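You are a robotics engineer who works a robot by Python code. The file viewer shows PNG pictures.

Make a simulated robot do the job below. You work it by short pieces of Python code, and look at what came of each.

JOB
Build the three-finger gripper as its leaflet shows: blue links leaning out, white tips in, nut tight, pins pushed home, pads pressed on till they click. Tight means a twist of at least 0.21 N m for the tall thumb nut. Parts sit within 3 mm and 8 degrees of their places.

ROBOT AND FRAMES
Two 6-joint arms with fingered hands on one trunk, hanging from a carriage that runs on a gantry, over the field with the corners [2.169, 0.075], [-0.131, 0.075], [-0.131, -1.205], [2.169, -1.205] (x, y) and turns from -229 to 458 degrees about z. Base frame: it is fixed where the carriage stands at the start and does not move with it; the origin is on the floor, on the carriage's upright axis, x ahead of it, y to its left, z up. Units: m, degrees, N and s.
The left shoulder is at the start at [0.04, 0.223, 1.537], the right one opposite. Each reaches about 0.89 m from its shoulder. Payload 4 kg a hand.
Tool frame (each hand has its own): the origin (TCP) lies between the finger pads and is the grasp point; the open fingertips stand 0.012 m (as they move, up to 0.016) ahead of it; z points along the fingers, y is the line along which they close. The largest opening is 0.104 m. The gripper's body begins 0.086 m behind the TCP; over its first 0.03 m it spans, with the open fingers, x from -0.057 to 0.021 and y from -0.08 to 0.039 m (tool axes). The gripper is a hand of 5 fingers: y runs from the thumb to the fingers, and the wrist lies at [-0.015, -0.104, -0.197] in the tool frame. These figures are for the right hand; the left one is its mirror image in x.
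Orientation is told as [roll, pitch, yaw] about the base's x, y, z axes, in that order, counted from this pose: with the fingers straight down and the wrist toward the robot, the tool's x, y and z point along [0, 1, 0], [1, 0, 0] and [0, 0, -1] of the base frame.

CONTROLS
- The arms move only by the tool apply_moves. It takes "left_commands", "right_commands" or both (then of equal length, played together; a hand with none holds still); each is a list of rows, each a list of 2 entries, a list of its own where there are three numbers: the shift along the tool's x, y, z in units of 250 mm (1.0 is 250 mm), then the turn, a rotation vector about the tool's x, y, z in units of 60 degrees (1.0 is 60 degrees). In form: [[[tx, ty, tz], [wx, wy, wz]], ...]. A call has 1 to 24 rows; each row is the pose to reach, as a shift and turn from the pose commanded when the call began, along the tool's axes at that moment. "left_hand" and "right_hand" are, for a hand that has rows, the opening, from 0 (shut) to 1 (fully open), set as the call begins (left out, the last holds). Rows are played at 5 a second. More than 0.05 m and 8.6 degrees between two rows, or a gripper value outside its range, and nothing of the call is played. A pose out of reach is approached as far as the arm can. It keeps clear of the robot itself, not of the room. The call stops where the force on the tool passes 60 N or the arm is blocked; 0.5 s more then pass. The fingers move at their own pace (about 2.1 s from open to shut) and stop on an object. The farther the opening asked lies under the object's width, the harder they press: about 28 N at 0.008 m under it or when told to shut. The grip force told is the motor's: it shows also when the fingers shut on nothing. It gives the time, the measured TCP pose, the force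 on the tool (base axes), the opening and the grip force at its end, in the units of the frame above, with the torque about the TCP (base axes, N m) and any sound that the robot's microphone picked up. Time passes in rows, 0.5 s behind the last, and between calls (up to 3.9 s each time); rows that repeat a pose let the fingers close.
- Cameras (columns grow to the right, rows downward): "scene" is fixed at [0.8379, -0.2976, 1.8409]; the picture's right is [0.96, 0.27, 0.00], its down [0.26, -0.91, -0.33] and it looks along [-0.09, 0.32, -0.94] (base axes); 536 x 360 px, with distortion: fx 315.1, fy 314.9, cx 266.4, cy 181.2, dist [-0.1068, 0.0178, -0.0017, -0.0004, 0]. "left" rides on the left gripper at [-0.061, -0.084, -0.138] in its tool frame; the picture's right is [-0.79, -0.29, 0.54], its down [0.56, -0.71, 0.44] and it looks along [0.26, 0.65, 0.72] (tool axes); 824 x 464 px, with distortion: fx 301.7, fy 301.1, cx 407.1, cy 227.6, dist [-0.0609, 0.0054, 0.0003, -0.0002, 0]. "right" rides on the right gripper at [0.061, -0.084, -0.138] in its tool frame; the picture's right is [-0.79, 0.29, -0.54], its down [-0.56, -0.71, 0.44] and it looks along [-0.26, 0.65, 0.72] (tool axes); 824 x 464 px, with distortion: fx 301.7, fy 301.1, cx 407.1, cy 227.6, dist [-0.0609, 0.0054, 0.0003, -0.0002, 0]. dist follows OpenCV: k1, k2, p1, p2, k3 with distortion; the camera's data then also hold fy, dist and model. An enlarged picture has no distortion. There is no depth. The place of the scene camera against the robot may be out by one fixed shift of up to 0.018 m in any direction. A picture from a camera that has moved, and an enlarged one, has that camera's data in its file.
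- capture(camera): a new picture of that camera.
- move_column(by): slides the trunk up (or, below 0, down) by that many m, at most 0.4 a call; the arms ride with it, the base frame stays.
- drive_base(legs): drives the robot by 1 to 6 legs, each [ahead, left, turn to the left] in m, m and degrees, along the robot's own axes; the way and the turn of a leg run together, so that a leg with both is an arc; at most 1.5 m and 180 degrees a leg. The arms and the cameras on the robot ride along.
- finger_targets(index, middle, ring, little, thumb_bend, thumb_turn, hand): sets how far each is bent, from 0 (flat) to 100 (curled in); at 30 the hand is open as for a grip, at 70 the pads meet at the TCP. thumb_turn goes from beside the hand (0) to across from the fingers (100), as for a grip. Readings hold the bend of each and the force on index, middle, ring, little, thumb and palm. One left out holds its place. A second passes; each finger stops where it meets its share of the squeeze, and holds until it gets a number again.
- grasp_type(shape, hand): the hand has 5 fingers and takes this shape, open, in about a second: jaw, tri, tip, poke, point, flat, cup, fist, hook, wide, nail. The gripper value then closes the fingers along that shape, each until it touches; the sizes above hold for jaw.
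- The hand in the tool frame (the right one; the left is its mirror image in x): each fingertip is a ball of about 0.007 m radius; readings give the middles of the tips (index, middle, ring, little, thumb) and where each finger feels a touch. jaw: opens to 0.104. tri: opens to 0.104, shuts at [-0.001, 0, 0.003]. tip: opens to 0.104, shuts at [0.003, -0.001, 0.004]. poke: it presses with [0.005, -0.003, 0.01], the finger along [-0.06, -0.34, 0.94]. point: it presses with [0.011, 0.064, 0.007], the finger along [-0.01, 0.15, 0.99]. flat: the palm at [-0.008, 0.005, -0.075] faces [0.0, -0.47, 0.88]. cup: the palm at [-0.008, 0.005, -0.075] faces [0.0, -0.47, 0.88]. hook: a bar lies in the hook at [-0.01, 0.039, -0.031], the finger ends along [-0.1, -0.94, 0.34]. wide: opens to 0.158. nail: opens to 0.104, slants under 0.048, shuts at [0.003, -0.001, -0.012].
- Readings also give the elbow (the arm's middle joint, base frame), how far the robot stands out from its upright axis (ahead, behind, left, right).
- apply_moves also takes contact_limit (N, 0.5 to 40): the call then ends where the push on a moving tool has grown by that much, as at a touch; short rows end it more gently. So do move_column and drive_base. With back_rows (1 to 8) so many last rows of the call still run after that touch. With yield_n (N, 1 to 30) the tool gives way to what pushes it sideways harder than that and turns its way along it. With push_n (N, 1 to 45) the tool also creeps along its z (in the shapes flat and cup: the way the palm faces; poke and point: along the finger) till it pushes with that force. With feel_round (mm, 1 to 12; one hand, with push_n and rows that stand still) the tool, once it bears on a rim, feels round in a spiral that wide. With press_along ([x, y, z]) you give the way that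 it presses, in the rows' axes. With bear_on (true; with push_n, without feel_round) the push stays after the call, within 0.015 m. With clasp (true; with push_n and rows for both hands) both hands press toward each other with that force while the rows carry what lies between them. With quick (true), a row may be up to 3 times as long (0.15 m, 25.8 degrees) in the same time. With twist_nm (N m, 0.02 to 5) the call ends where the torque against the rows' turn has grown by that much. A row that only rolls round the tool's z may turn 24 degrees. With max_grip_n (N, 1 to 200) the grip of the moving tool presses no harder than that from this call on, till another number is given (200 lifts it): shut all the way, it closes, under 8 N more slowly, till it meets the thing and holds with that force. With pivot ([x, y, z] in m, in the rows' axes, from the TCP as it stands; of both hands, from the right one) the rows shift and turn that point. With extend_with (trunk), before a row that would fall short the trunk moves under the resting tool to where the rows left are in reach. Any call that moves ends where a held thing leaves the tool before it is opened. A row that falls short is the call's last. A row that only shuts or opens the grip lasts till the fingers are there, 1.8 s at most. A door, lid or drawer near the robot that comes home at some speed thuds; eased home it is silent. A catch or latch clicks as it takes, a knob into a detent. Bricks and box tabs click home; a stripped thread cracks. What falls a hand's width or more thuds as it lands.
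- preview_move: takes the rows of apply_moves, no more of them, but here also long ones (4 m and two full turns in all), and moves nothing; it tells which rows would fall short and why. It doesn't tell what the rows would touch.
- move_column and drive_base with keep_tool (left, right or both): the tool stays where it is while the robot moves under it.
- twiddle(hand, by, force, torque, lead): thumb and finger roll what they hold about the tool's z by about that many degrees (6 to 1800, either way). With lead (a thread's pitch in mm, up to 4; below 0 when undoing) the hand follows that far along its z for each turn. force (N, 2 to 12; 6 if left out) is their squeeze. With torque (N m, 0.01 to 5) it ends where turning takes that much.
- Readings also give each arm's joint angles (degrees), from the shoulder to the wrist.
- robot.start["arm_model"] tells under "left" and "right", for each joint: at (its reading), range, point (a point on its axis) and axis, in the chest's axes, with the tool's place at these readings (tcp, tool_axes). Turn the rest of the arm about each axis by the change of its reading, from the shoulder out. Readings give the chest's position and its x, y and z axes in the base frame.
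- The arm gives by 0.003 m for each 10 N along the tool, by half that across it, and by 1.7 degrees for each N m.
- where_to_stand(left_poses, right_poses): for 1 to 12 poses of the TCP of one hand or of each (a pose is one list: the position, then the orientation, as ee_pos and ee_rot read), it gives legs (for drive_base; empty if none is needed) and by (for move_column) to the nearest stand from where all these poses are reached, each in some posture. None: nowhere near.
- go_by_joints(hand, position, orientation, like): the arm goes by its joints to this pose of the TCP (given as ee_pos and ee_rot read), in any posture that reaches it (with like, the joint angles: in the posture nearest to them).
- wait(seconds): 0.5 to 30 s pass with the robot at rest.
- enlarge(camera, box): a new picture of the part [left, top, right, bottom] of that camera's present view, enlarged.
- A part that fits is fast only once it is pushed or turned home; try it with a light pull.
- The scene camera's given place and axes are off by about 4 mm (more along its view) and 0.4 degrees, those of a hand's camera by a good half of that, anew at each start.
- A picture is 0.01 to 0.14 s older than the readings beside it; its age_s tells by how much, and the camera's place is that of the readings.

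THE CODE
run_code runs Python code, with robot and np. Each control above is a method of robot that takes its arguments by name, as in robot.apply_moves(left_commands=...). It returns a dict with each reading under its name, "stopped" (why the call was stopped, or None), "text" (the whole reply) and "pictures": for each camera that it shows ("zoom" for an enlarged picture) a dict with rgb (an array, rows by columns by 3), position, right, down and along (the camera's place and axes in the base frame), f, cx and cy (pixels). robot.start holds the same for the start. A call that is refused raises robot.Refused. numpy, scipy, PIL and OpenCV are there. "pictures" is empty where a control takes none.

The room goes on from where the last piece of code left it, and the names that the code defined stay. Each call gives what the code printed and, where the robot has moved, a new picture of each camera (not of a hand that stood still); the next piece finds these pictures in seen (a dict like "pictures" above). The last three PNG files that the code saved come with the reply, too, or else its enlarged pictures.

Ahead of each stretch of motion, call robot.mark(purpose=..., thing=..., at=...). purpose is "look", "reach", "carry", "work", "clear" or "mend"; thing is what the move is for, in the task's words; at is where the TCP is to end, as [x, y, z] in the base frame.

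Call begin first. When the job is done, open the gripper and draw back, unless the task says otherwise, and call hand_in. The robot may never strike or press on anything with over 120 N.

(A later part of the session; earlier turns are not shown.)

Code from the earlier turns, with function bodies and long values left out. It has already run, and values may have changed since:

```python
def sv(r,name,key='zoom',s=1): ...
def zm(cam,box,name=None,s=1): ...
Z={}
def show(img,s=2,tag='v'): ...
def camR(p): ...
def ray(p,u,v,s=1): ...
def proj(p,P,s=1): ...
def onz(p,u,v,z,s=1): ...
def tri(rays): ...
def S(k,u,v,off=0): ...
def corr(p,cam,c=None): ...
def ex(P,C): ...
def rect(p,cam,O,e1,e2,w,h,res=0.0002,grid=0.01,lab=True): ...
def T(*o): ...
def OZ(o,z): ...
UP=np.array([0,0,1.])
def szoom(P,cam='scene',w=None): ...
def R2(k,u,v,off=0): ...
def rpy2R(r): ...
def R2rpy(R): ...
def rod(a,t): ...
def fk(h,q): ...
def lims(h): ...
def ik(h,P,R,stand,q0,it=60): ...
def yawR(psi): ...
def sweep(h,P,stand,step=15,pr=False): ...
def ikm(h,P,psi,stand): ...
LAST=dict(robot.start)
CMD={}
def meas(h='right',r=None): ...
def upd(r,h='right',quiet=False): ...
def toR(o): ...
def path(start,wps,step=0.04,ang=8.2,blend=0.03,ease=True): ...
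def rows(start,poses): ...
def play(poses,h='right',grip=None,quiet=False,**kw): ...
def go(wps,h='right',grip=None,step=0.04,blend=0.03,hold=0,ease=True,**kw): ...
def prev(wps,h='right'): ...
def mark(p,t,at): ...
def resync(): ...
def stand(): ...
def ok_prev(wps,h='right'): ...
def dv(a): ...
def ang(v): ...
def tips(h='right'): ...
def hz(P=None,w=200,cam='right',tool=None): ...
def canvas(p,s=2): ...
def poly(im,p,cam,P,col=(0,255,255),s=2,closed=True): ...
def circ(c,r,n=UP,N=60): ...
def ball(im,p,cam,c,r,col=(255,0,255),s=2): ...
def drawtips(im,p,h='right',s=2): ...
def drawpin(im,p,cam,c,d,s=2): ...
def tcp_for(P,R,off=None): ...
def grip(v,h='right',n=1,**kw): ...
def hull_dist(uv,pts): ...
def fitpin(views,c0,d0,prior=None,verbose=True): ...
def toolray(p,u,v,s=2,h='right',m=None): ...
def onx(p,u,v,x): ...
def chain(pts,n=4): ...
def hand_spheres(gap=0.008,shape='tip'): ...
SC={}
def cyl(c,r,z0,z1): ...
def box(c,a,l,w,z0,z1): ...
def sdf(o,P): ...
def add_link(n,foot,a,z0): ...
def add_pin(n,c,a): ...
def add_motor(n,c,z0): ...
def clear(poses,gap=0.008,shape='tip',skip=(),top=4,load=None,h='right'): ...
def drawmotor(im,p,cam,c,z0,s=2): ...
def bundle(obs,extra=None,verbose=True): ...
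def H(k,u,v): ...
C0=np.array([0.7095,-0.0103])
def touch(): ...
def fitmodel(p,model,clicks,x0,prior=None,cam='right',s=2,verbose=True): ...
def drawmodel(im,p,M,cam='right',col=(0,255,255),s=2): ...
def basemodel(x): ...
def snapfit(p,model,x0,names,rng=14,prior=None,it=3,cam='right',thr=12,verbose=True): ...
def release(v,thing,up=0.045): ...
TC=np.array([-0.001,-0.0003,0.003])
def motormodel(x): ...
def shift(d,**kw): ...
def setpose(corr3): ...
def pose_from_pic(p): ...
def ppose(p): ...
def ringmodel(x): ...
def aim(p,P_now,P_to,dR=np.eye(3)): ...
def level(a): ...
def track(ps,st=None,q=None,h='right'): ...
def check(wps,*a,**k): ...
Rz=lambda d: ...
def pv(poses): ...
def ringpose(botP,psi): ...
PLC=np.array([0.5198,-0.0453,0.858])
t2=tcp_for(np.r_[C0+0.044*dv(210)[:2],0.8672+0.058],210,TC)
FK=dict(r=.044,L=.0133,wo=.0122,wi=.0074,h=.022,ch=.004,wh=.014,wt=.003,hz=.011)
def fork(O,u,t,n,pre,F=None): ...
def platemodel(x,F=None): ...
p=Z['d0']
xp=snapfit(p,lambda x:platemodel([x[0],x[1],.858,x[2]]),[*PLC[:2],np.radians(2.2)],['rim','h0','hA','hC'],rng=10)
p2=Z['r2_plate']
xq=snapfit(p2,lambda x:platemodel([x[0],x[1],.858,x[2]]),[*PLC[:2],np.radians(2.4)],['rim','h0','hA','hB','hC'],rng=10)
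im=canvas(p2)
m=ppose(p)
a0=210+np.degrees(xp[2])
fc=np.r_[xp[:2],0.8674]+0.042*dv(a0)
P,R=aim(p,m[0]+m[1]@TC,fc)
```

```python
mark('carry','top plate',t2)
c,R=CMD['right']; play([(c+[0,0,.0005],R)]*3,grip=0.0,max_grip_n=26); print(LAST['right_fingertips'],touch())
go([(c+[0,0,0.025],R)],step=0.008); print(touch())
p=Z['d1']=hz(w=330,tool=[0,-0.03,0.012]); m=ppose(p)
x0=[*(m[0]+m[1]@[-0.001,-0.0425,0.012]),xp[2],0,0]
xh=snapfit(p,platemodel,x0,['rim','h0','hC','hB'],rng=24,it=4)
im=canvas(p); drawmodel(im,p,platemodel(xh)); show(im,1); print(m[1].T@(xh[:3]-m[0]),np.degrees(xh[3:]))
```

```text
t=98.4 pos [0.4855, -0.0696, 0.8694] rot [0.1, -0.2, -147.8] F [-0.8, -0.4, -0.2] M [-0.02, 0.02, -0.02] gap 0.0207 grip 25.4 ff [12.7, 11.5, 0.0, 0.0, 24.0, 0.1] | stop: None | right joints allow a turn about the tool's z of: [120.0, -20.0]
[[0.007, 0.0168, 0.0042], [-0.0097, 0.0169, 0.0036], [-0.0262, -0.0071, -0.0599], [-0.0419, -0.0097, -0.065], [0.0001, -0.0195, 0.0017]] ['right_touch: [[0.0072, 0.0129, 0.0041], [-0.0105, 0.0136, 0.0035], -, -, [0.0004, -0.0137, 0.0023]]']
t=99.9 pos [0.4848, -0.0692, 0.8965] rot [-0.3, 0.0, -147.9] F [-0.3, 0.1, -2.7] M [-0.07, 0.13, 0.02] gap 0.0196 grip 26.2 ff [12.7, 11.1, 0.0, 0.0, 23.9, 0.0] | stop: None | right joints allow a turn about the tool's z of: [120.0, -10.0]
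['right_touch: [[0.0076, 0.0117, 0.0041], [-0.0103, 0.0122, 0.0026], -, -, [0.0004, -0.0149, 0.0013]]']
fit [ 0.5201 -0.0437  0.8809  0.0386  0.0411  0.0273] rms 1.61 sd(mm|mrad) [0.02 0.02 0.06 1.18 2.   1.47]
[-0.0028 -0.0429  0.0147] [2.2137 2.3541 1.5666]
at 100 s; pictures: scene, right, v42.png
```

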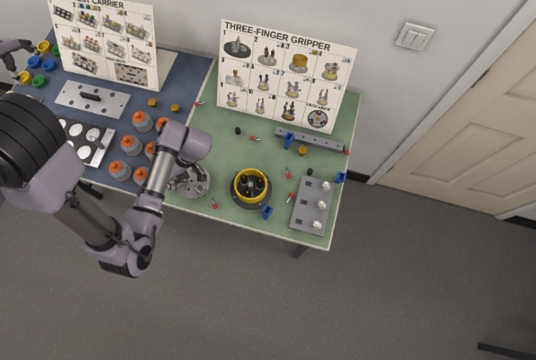

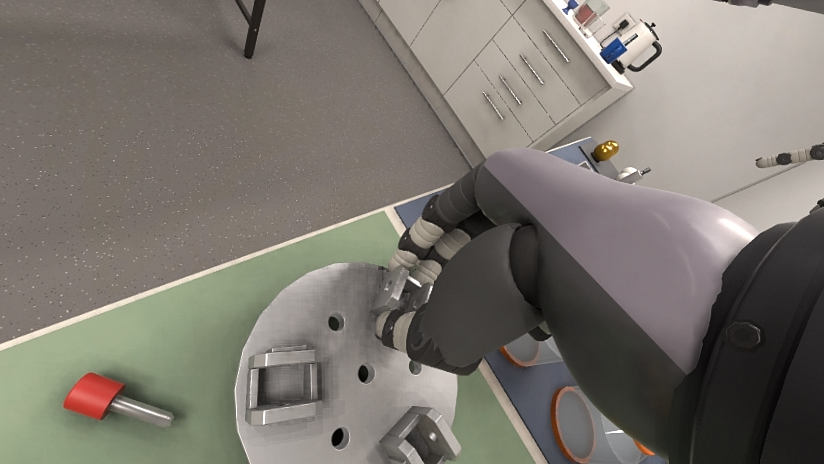

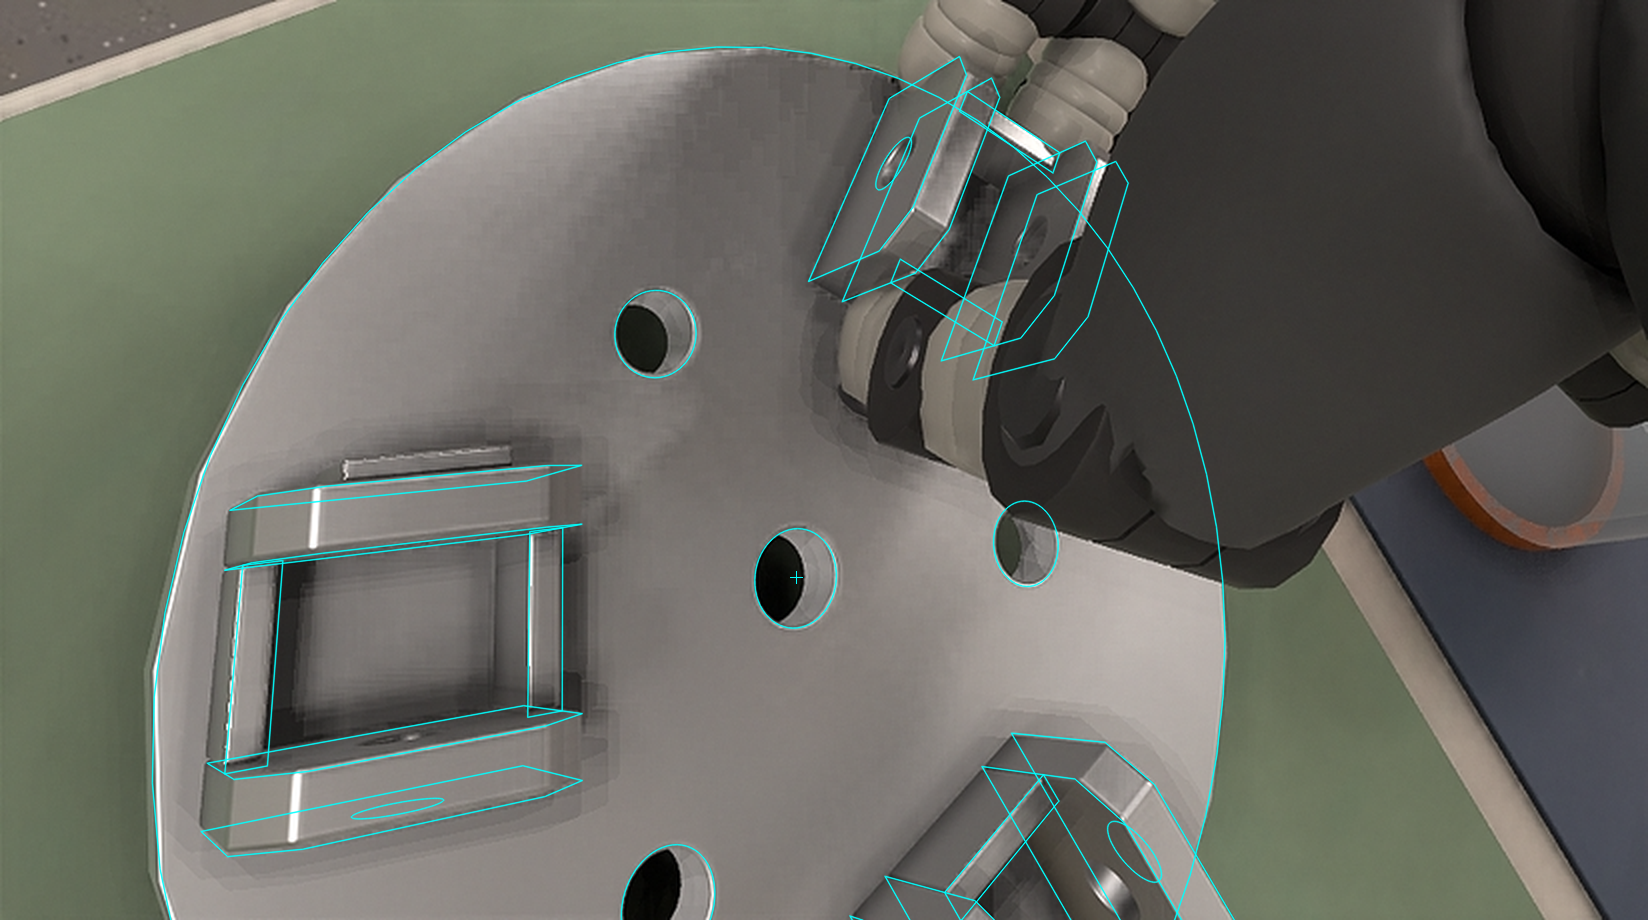

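```python
del SC['plate']
def plate_aim(p,xh,Pto):
    dR=Rz(-np.degrees(xh[3]))@level([xh[4],xh[5],1]); return aim(p,xh[:3],Pto,dR)
P,R=plate_aim(p,xh,[*C0,0.942]); c=CMD['right'][0]
w=[(c+[0,0,0.075],R),(P+[0,0,0.018],R),(P,R)]
PLOAD=[[-.003+.056*np.cos(a),-.043+.056*np.sin(a),.019,.005] for a in np.linspace(0,6.28,30)]
check(w,gap=.02,shape='tri',load=PLOAD,skip=('table',),blend=0.03)
inh=(ppose(p)[1].T@(xh[:3]-ppose(p)[0]))
go(w,step=0.025,blend=0.03,hold=1); print(touch())
p=Z['d2']=zm('right',[120,215,560,464]); m=ppose(p)
xh=snapfit(p,platemodel,[*(m[0]+m[1]@inh),0,0,0],['rim','h0','hC','hB'],rng=20,it=4)
im=canvas(p); drawmodel(im,p,platemodel(xh)); drawmodel(im,p,basemodel(np.zeros(3)),col=(255,0,255)); drawmodel(im,p,{'f':circ([*C0,.862],.068)},col=(255,0,255)); show(im,1); print(m[1].T@(xh[:3]-m[0]),np.degrees(xh[3:]))
ps_=Z['d2s']=szoom([*C0,0.92]); im=canvas(ps_); drawmodel(im,ps_,platemodel(xh),'scene'); show(im,1.3)
```

```text
ik ok min|j5| 87 maxstep 11 end [ -23   52  106   80  -89 -111]
8 rows; ring:21(load@8), mA:24(load@8), mC:25(load@8), pad3:25(load@0) ; every row is in reach
t=103.0 pos [0.6739, -0.0358, 0.9539] rot [-0.3, 2.8, -150.3] F [0.2, -0.8, -2.3] M [-0.06, 0.1, -0.01] gap 0.0187 grip 26.4 ff [13.0, 11.3, 0.0, 0.0, 24.0, 0.1] | stop: None | right joints allow a turn about the tool's z of: [60.0, -30.0]
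['right_touch: [[0.0069, 0.013, 0.004], [-0.0101, 0.0133, 0.004], -, -, [-0.0002, -0.0143, 0.0016]]']
fit [ 0.7097 -0.0111  0.9416 -0.0166 -0.0184 -0.0123] rms 1.83 sd(mm|mrad) [0.02 0.02 0.06 1.37 2.56 1.93]
[-0.0021 -0.0422  0.015 ] [-0.9511 -1.0527 -0.7047]
at 103 s; pictures: scene, right, v43.png, v44.png
```

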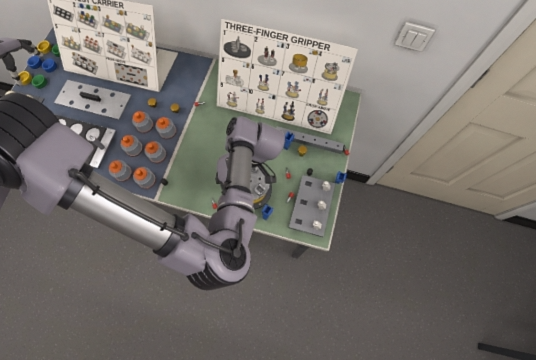

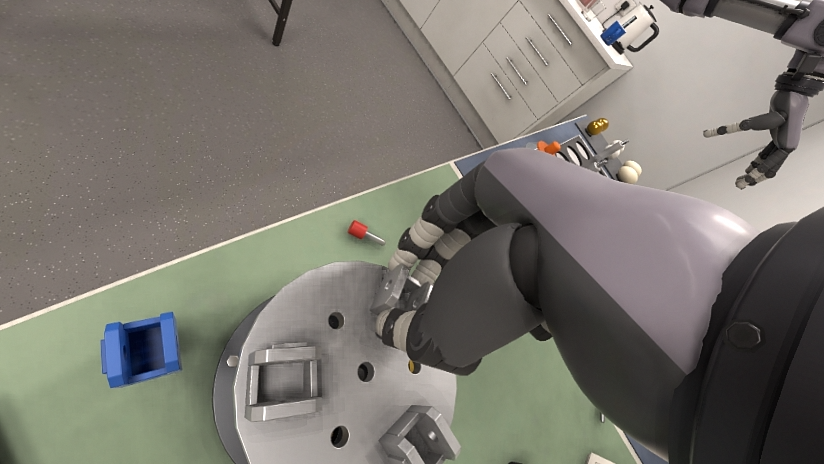

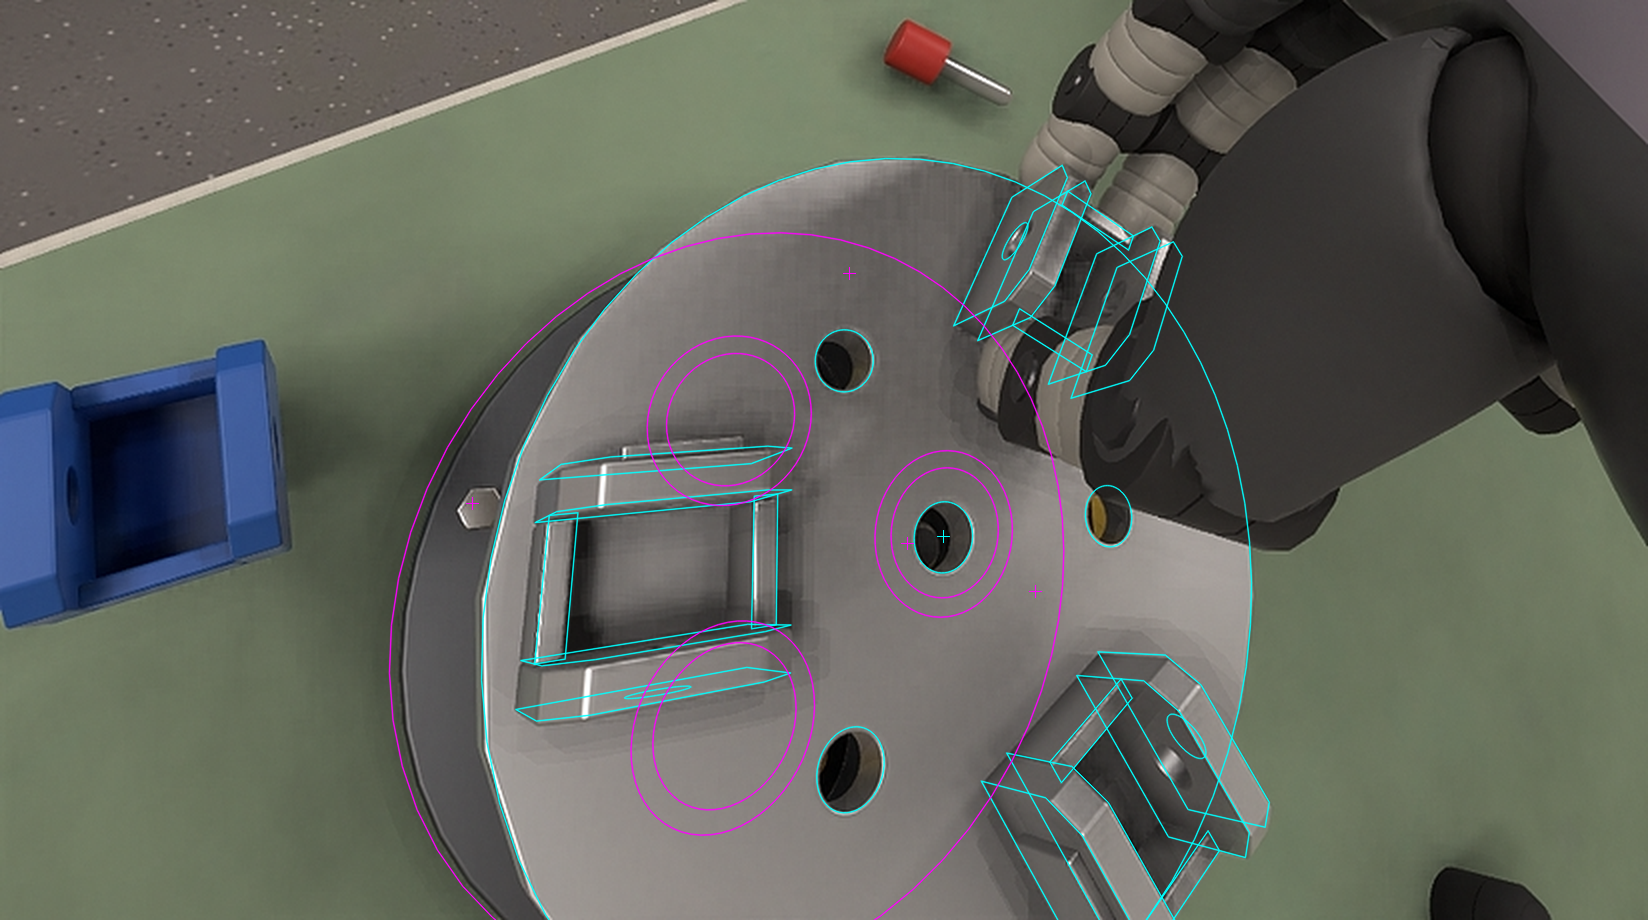

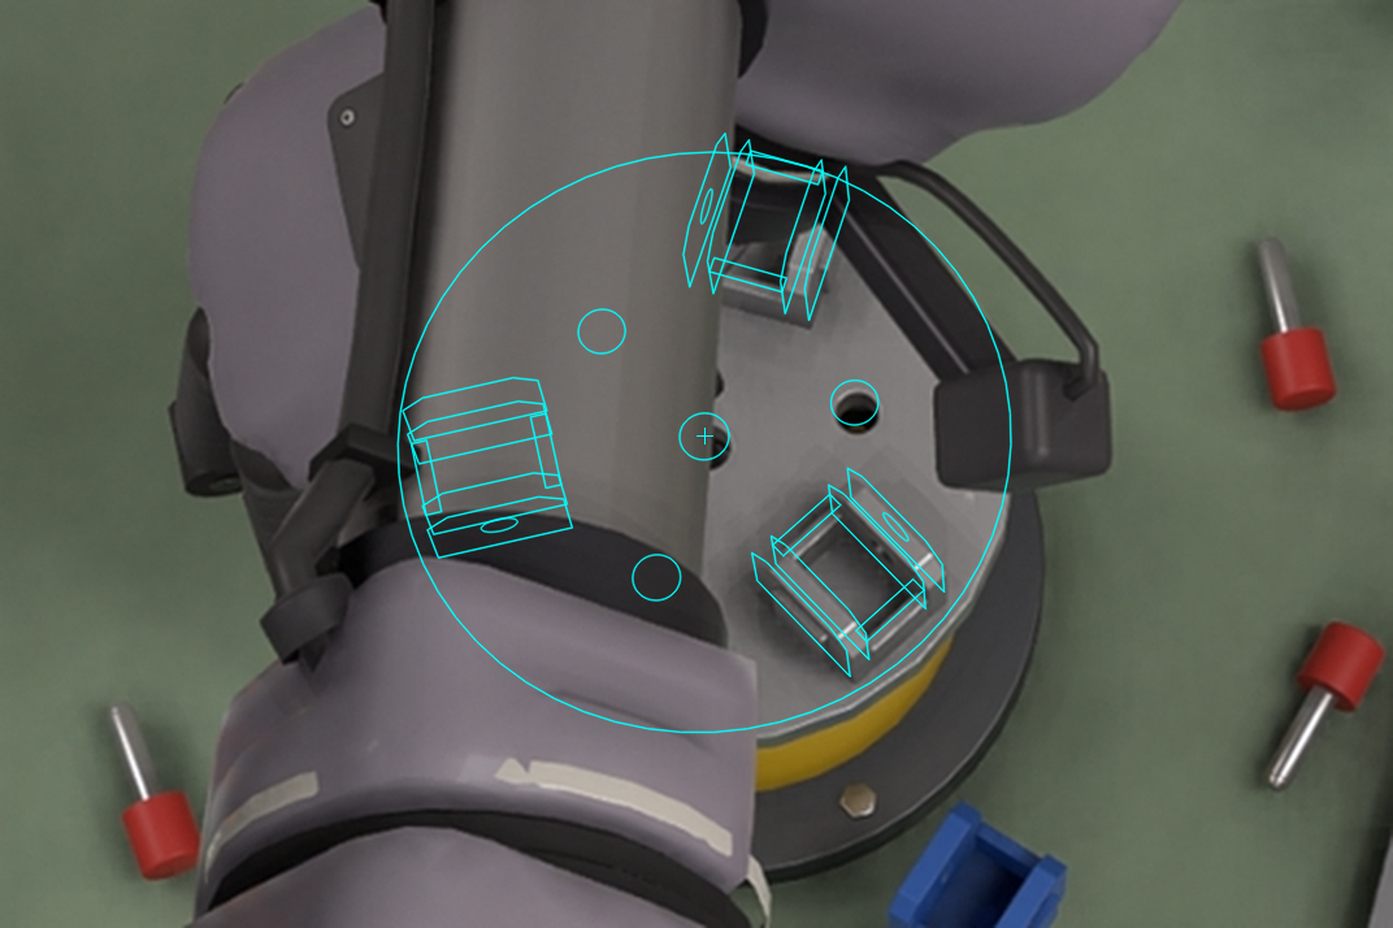

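```python
xb=fitmodel(p,basemodel,{'C':[(479,508)]},[0,0,0],prior=lambda x:np.array(x)/[0.001,0.001,0.0006])
xs=snapfit(ps_,lambda x:platemodel([x[0],x[1],xh[2]-xb[2],xh[3],xh[4],xh[5]]),xh[:2],['hB'],rng=8,cam='scene')
print('hand',xh[:2]-xb[:2]-C0,'scene',xs-C0)
e=((xh[:2]-xb[:2]-C0)+(xs-C0))/2; print(e)
P,R=plate_aim(p,xh,[xh[0]-e[0],xh[1]-e[1],0.938+xb[2]])
ps=path(CMD['right'],[(P,R),(P-[0,0,.026],R)],step=0.002,ease=False,blend=0); print(pv(ps))
mark('carry','top plate',P-[0,0,.022])
z0=xh[2]-xb[2]-meas()[0][2]
play(ps,contact_limit=3); print('plate top ~',meas()[0][2]+z0)
```

```text
fit [-0.0006  0.0014  0.    ] rms 0.7 sd(mm|mrad) [0.11 0.12 0.6 ]
fit [ 0.7109 -0.0131] rms 2.69 sd(mm|mrad) [0.06 0.06]
hand [ 0.0008 -0.0022] scene [ 0.0014 -0.0028]
[ 0.0011 -0.0025]
every row is in reach
t=106.7 pos [0.6727, -0.0328, 0.9286] rot [0.0, 1.4, -149.2] F [0.6, 0.9, -1.6] M [-0.01, 0.06, -0.01] gap 0.0186 grip 25.9 ff [13.3, 11.6, 0.0, 0.1, 25.1, 0.1] | stop: stopped in row 15 (right hand): the force on the tool changed by as much as was asked; the commanded pose now lies on the row's line, as far along as the tool got | right joints allow a turn about the tool's z of: [260.0, -30.0] / stopped in row 15 (right hand): the force on the tool changed by as much as was asked; the commanded pose now lies on the row's line, as far along as the tool got
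  ended 3.8 mm from aim
plate top ~ 0.9163027139409964
at 107 s; pictures: scene, right
```

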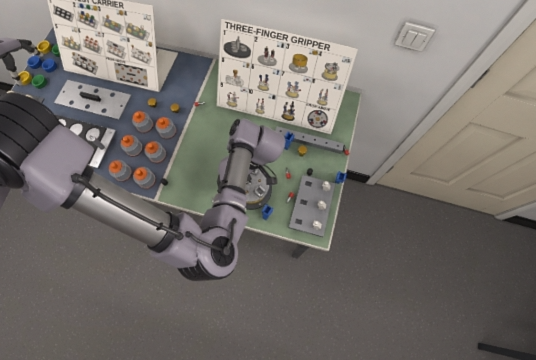

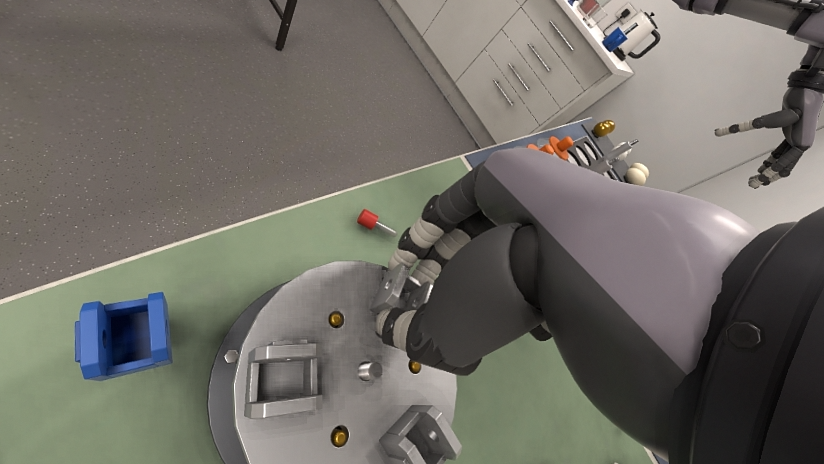

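```python
SC['plate']=[cyl(C0,.06,.908,.916)]+[box(np.r_[C0,0]+.042*dv(a)+.001*dv(a-90),a,.0265,.0266,.916,.938) for a in (90,210,330)]
def nutmodel(x):
    x=np.array(x,float); b=x[:3]; a=np.array([x[3],x[4],1]) if len(x)>3 else UP; a=a/np.linalg.norm(a)
    return {'head':np.vstack([circ(b+.0245*a,.0131,a),circ(b+.0395*a,.0131,a)]),'top':circ(b+.0398*a,.0128,a),'stem':np.vstack([circ(b+.0003*a,.0075,a),circ(b+.024*a,.0075,a)])}
ph=Z['nut_h']; xn=snapfit(ph,lambda x:nutmodel([x[0],x[1],.85]),[0.8376,0.1566],['head','top','stem'],rng=16)
im=canvas(ph); drawmodel(im,ph,nutmodel([*xn,.85])); show(im[200:800,800:1400],1)
NUT=np.array([0.8376,0.1566])
c,R=CMD['right']
NP=np.array([0.0032,-0.001,0.0033])
t=tcp_for([*NUT,0.8825],55,NP)
w1=[(c+[0,0,0.05],R),([0.76,0.07,0.985],170)]
w2=[(t+[-0.01,-0.02,0.085],100),(t+[0,0,0.065],55),(t+[0,0,0.028],55)]
check(w1+w2,gap=0.04,skip=('table',))
print(clear([(t+[0,0,.03],yawR(55)),(t,yawR(55))],0.04,'tip',skip=('table',)))
print(track(path(CMD['right'],w1+w2+[(t,55),(t+[0,0,.1],55),([*C0,0.99],50),([*C0,0.95],50),([*C0,0.95],0)]))[0])
```

```text
fit [0.8381 0.1569] rms 2.56 sd(mm|mrad) [0.04 0.03]
ik ok min|j5| 34 maxstep 14 end [ -6  36  76  14 -41  41]
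22 rows; base:2(thumb@0), plate:3(thumb@0), ring:11(thumb@0), mA:17(thumb@0) ; every row is in reach
nut:6(thumb@1), holder:8(index@1), link2:30(thumb@1), pa:42(thumb@1)
ik ok min|j5| 34 maxstep 14 end [-26  18 110 -20 -88 100]
at 107 s; pictures: scene, v45.png
```

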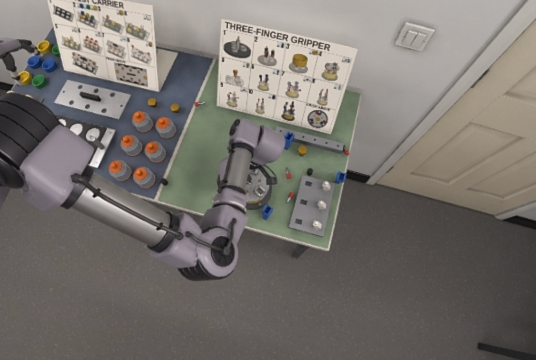

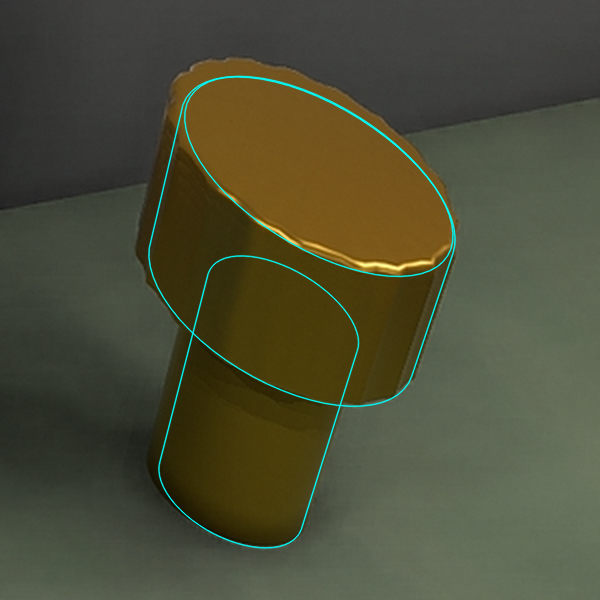

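```python
def nutmodel(x):
    x=np.array(x,float); b=x[:3]; a=np.array([x[3],x[4],1]) if len(x)>3 else UP; a=a/np.linalg.norm(a)
    return {'head':np.vstack([circ(b+.0245*a,.014,a),circ(b+.0398*a,.014,a)]),'top':circ(b+.040*a,.0137,a),'stem':np.vstack([circ(b+.0003*a,.008,a),circ(b+.024*a,.008,a)])}
SC['nut']=[cyl(NUT,.014,.85,.89)]
release(0.34,'top plate')
mark('reach','thumb nut',t); go(w1)
upd(robot.grasp_type(shape='tip',hand='right'))
go(w2,grip=0.40,hold=1); print(tips())
p=hz(w=240,tool=[0,0,0.035]); xn=snapfit(p,lambda x:nutmodel([x[0],x[1],.85]),NUT,['head','top'],rng=16)
im=canvas(p); drawmodel(im,p,nutmodel([*xn,.85])); show(im,.7)
ps_=szoom([*C0,0.92]); xs=snapfit(ps_,lambda x:platemodel([x[0],x[1],.916,x[2]]),[*C0,0],['rim','hA','hB','hC'],rng=8,cam='scene'); im=canvas(ps_); drawmodel(im,ps_,platemodel([xs[0],xs[1],.916,xs[2]]),'scene'); show(im,1)
```

```text
t=108.1 pos [0.6713, -0.0323, 0.9289] rot [0.0, 1.7, -149.2] F [0.0, -0.2, 0.5] M [0.0, 0.0, -0.04] gap 0.0341 grip 0.2 ff [0.0, 0.0, 0.0, 0.1, 0.0, 0.1] | stop: None | right joints allow a turn about the tool's z of: [260.0, -30.0]
t=110.1 pos [0.7602, 0.0702, 0.9848] rot [0.1, -0.2, 170.1] F [0.1, 0.4, 0.2] M [0.02, 0.0, -0.02] gap 0.0341 grip 0.0 ff [0.0, 0.0, 0.0, 0.1, 0.1, 0.1] | stop: None | right joints allow a turn about the tool's z of: [50.0, -40.0]
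t=111.0 pos [0.7603, 0.0698, 0.9846] rot [0.0, -0.1, 169.6] F [1.0, -0.8, 0.1] M [-0.01, 0.0, 0.01] gap 0.0963 grip 0.2 ff [0.0, 0.0, 0.0, 0.0, 0.1, 0.1] | stop: None | 
t=114.9 pos [0.8411, 0.1562, 0.9126] rot [0.4, 0.0, 55.2] F [0.2, 0.6, 0.0] M [0.01, 0.03, 0.06] gap 0.0418 grip 0.0 ff [0.0, 0.0, 0.0, 0.0, 0.0, 0.1] | stop: None | right joints allow a turn about the tool's z of: [110.0, -80.0]
(array([0.0076, 0.0269, 0.0038]), array([-0.0002, -0.0288,  0.0034]))
fit [0.8386 0.1573] rms 1.98 sd(mm|mrad) [0.03 0.03]
fit [ 0.7096 -0.011  -0.0188] rms 2.12 sd(mm|mrad) [0.03 0.03 1.16]
at 115 s; pictures: scene, right, v46.png, v47.png
```

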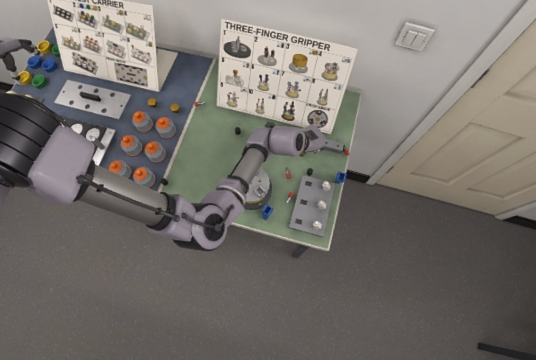

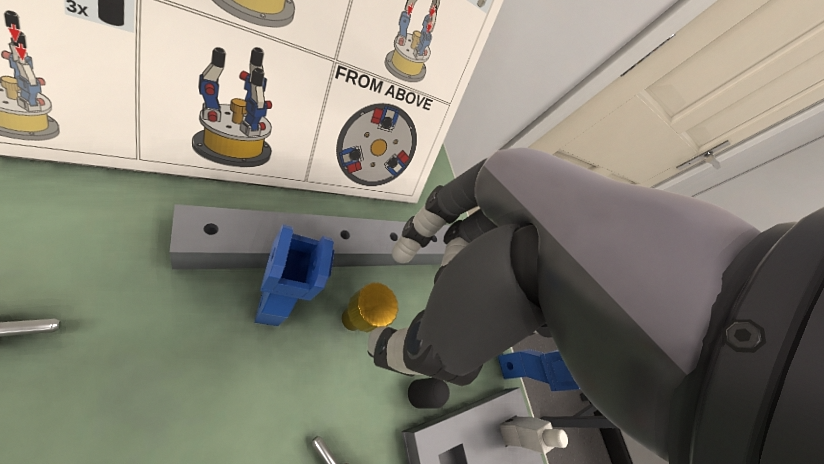

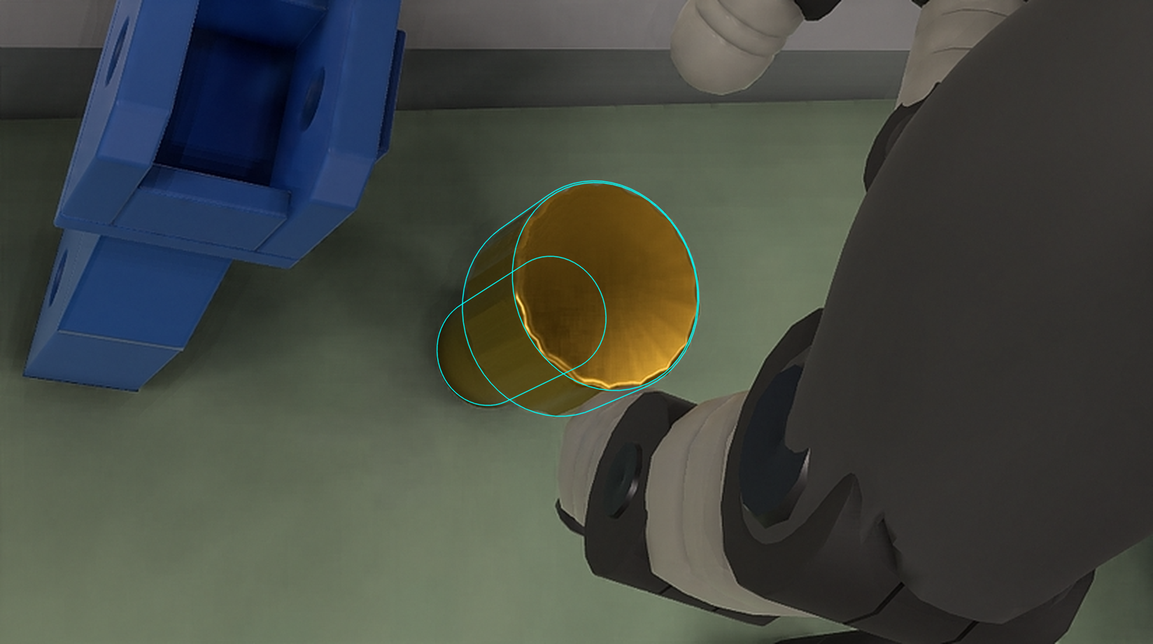

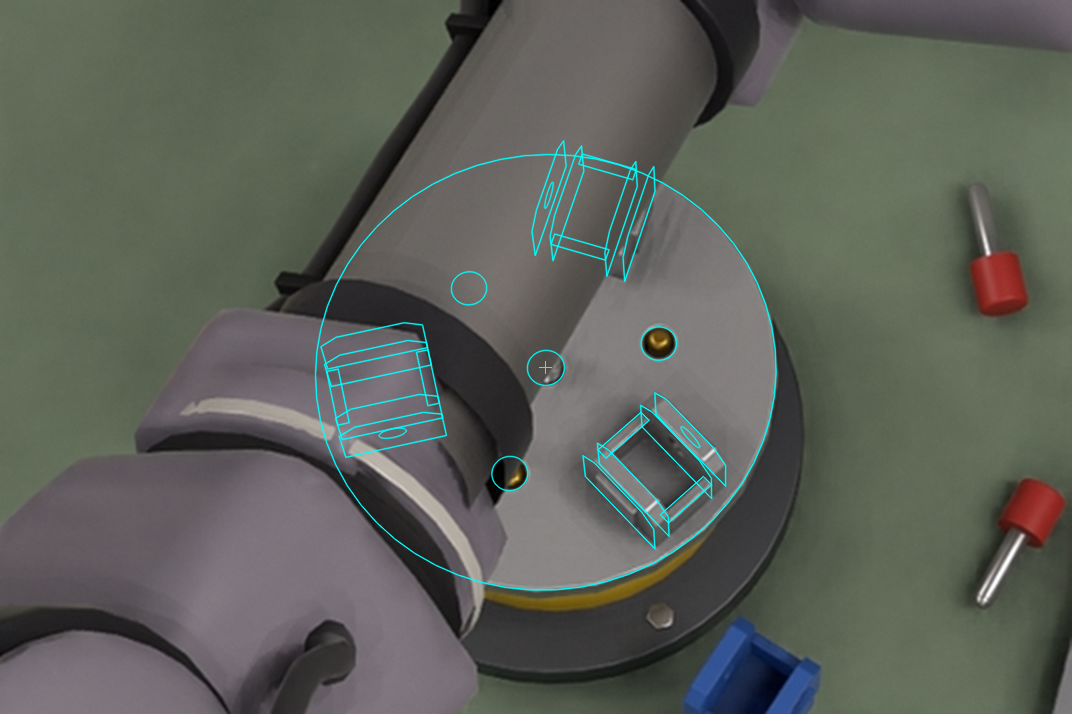

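```python
show(zm('right',[150,20,450,200]))
Z['l2_h']=hz(P=[0.786,0.172,0.89],w=200)
m=ppose(p); NP=np.array([0.0035,-0.001,0.0035])
P,R=aim(p,m[0]+m[1]@NP,[*xn,0.8825])
go([(P+[0,0,.015],R),(P,R)],step=0.015,blend=0.004)
t2=tcp_for([*C0,0.8825+0.084],52,NP)
mark('carry','thumb nut',t2-[0,0,.008])
grip(0.0,n=2,max_grip_n=10); print(tips(),touch())
del SC['nut']
w=[(P+[0,0,.095],R),(t2+[0.01,0.015,.022],52),(t2,52)]
check(w,gap=0.024,load=[[.0035,-.001,.028,.008],[.0035,-.001,.005,.015]],skip=('table',),blend=0.03)
go(w,step=0.035,hold=1)
p=Z['e1']=hz(w=260,tool=[0,0,0.025]); m=ppose(p); b0=m[0]+m[1]@(NP+[0,0,.0325])
xn=snapfit(p,nutmodel,[*b0,0,0],['head','top','stem'],rng=14,prior=lambda x:[(x[2]-b0[2])/.0005,x[3]/.03,x[4]/.03])
xp=snapfit(p,platemodel,[*C0,.916,-0.015],['rim','hA','hC','hB'],rng=14,prior=lambda x:[(x[2]-.916)/.0007])
im=canvas(p); drawmodel(im,p,nutmodel(xn)); drawmodel(im,p,platemodel(xp),col=(255,0,255)); show(im,1); print(m[1].T@(xn[:3]-m[0]))
```

```text
t=115.9 pos [0.8404, 0.1549, 0.8861] rot [0.4, -0.1, 55.2] F [-0.3, -0.4, -0.6] M [0.0, 0.0, 0.02] gap 0.0418 grip 0.0 ff [0.0, 0.0, 0.0, 0.1, 0.0, 0.0] | stop: None | right joints allow a turn about the tool's z of: [100.0, -70.0]
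t=117.8 pos [0.8403, 0.1545, 0.8858] rot [0.4, 0.0, 55.2] F [0.1, -0.9, -0.3] M [-0.03, 0.02, -0.02] gap 0.025 grip 9.7 ff [8.3, 0.0, 0.0, 0.1, 8.3, 0.1] | stop: None | right joints allow a turn about the tool's z of: [100.0, -70.0]
(array([0.007 , 0.0179, 0.0037]), array([-0.0017, -0.0179,  0.0028])) ['right_touch: [[0.006, 0.0137, 0.0039], -, -, -, [-0.0009, -0.013, 0.0027]]']
ik ok min|j5| 40 maxstep 10 end [-48  41 117 -12 -51  81]
9 rows; base:7(load@9), plate:14(load@7), holder:15(index@0), ring:26(load@9) ; every row is in reach
t=120.2 pos [0.7142, -0.0123, 0.9705] rot [0.3, -0.2, 52.1] F [0.2, 0.8, -0.9] M [-0.01, -0.03, 0.01] gap 0.0244 grip 9.9 ff [8.4, 0.0, 0.0, 0.1, 8.5, 0.0] | stop: None | right joints allow a turn about the tool's z of: [90.0, -30.0]
fit [ 0.7109 -0.0098  0.9345  0.0259  0.001 ] rms 1.31 sd(mm|mrad) [0.1  0.06 0.16 1.94 1.5 ]
fit [ 0.7092 -0.0104  0.9149 -0.0096] rms 1.61 sd(mm|mrad) [0.02 0.02 0.07 0.9 ]
[ 0.0035 -0.0002  0.0357]
at 120 s; pictures: scene, right, v48.png, v49.png
```

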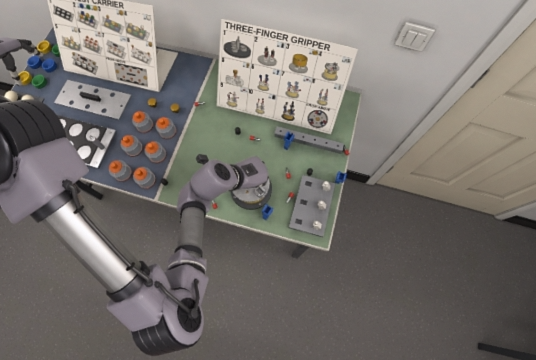

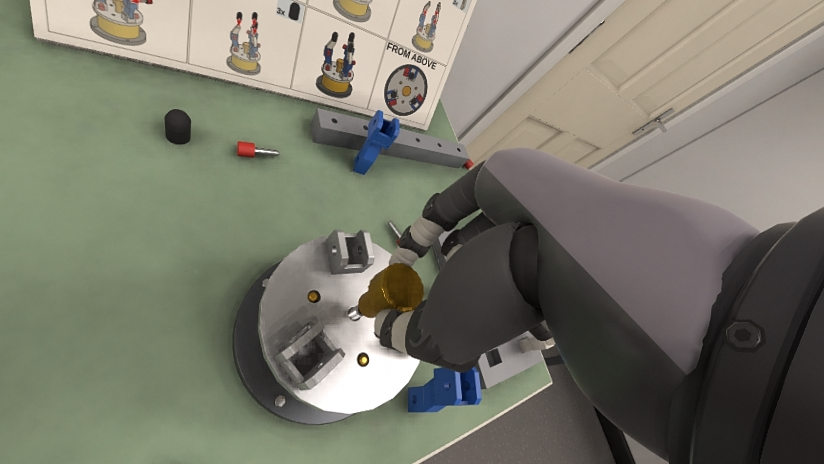

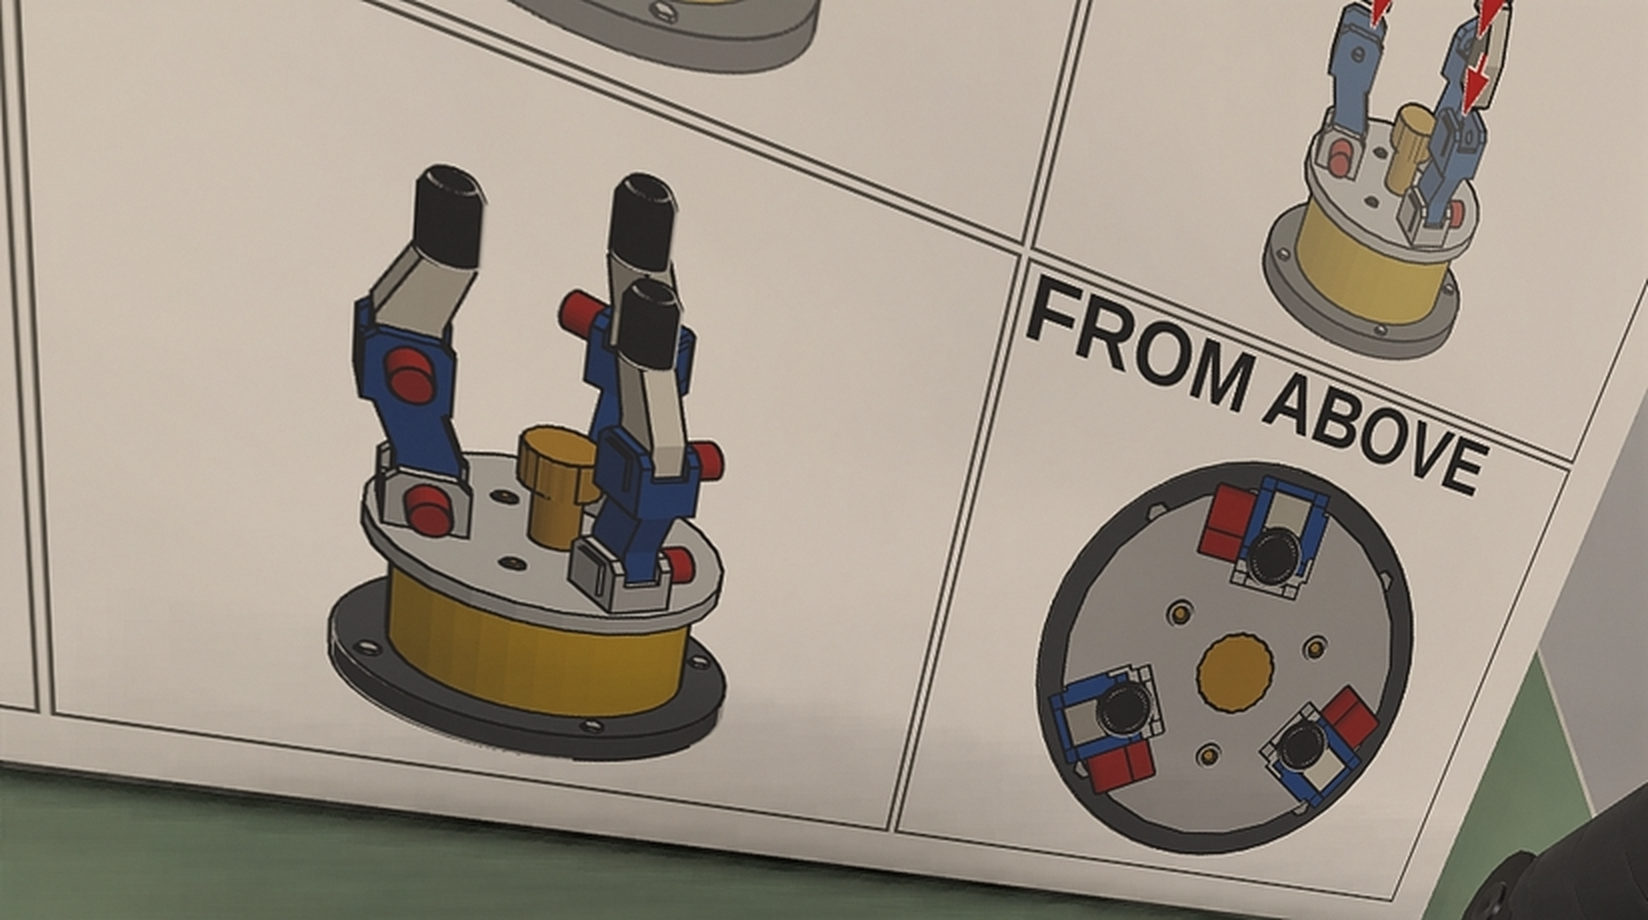

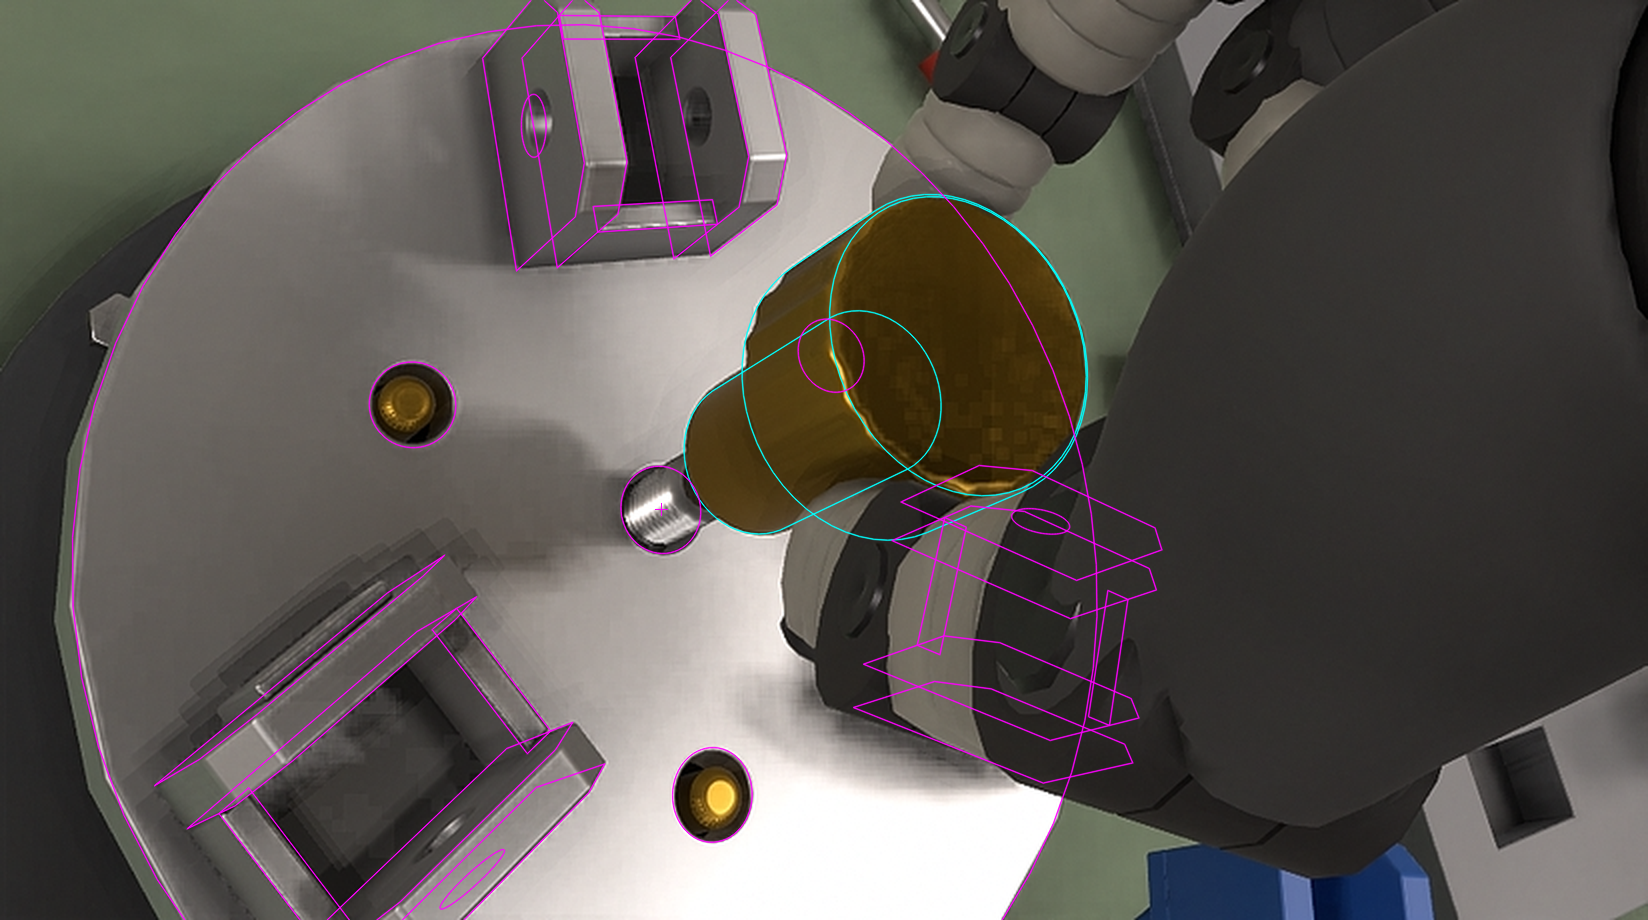

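```python
P,R=aim(p,xn[:3],[xp[0]+0.0001,xp[1]+0.0001,0.930],level([xn[3],xn[4],1]))
ps=path(CMD['right'],[(P,R),(P-[0,0,.016],R)],step=0.0015,ease=False,blend=0); print(pv(ps))
play(ps,contact_limit=2); print('nut bottom ~',meas()[0][2]-0.0357)
p=Z['e2']=hz(w=260,tool=[0,0,0.025]); m=ppose(p); b0=m[0]+m[1]@[0.0035,-0.0002,0.0357]
xn=snapfit(p,nutmodel,[*b0,0,0],['head','top','stem'],rng=10,prior=lambda x:[(x[2]-b0[2])/.0005,x[3]/.03,x[4]/.03])
xp=snapfit(p,platemodel,[*C0,.9155,-0.01],['rim','hA','hC'],rng=14,prior=lambda x:[(x[2]-.916)/.0007])
im=canvas(p); drawmodel(im,p,nutmodel(xn)); drawmodel(im,p,platemodel(xp),col=(255,0,255)); show(im,.7); print((xn[:3]-xp[:3])*1000)
```

```text
every row is in reach
t=123.3 pos [0.7109, -0.0124, 0.9555] rot [-0.9, -1.0, 51.9] F [0.4, 0.1, 0.5] M [-0.02, -0.03, 0.02] gap 0.0246 grip 9.9 ff [8.4, 0.0, 0.0, 0.1, 8.9, 0.0] | stop: stopped in row 13 (right hand): the force on the tool changed by as much as was asked; the commanded pose now lies on the row's line, as far along as the tool got | right joints allow a turn about the tool's z of: [90.0, -60.0] / stopped in row 13 (right hand): the force on the tool changed by as much as was asked; the commanded pose now lies on the row's line, as far along as the tool got
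  ended 5.9 mm from aim
nut bottom ~ 0.9198000000000001
fit [ 0.7099 -0.0104  0.9197  0.0229  0.0084] rms 1.12 sd(mm|mrad) [0.13 0.06 0.15 2.33 1.8 ]
fit [ 0.7102 -0.0106  0.9156 -0.0101] rms 1.45 sd(mm|mrad) [0.03 0.02 0.06 0.94]
[-0.2784  0.1269  4.1382]
at 123 s; pictures: scene, right, v50.png
```

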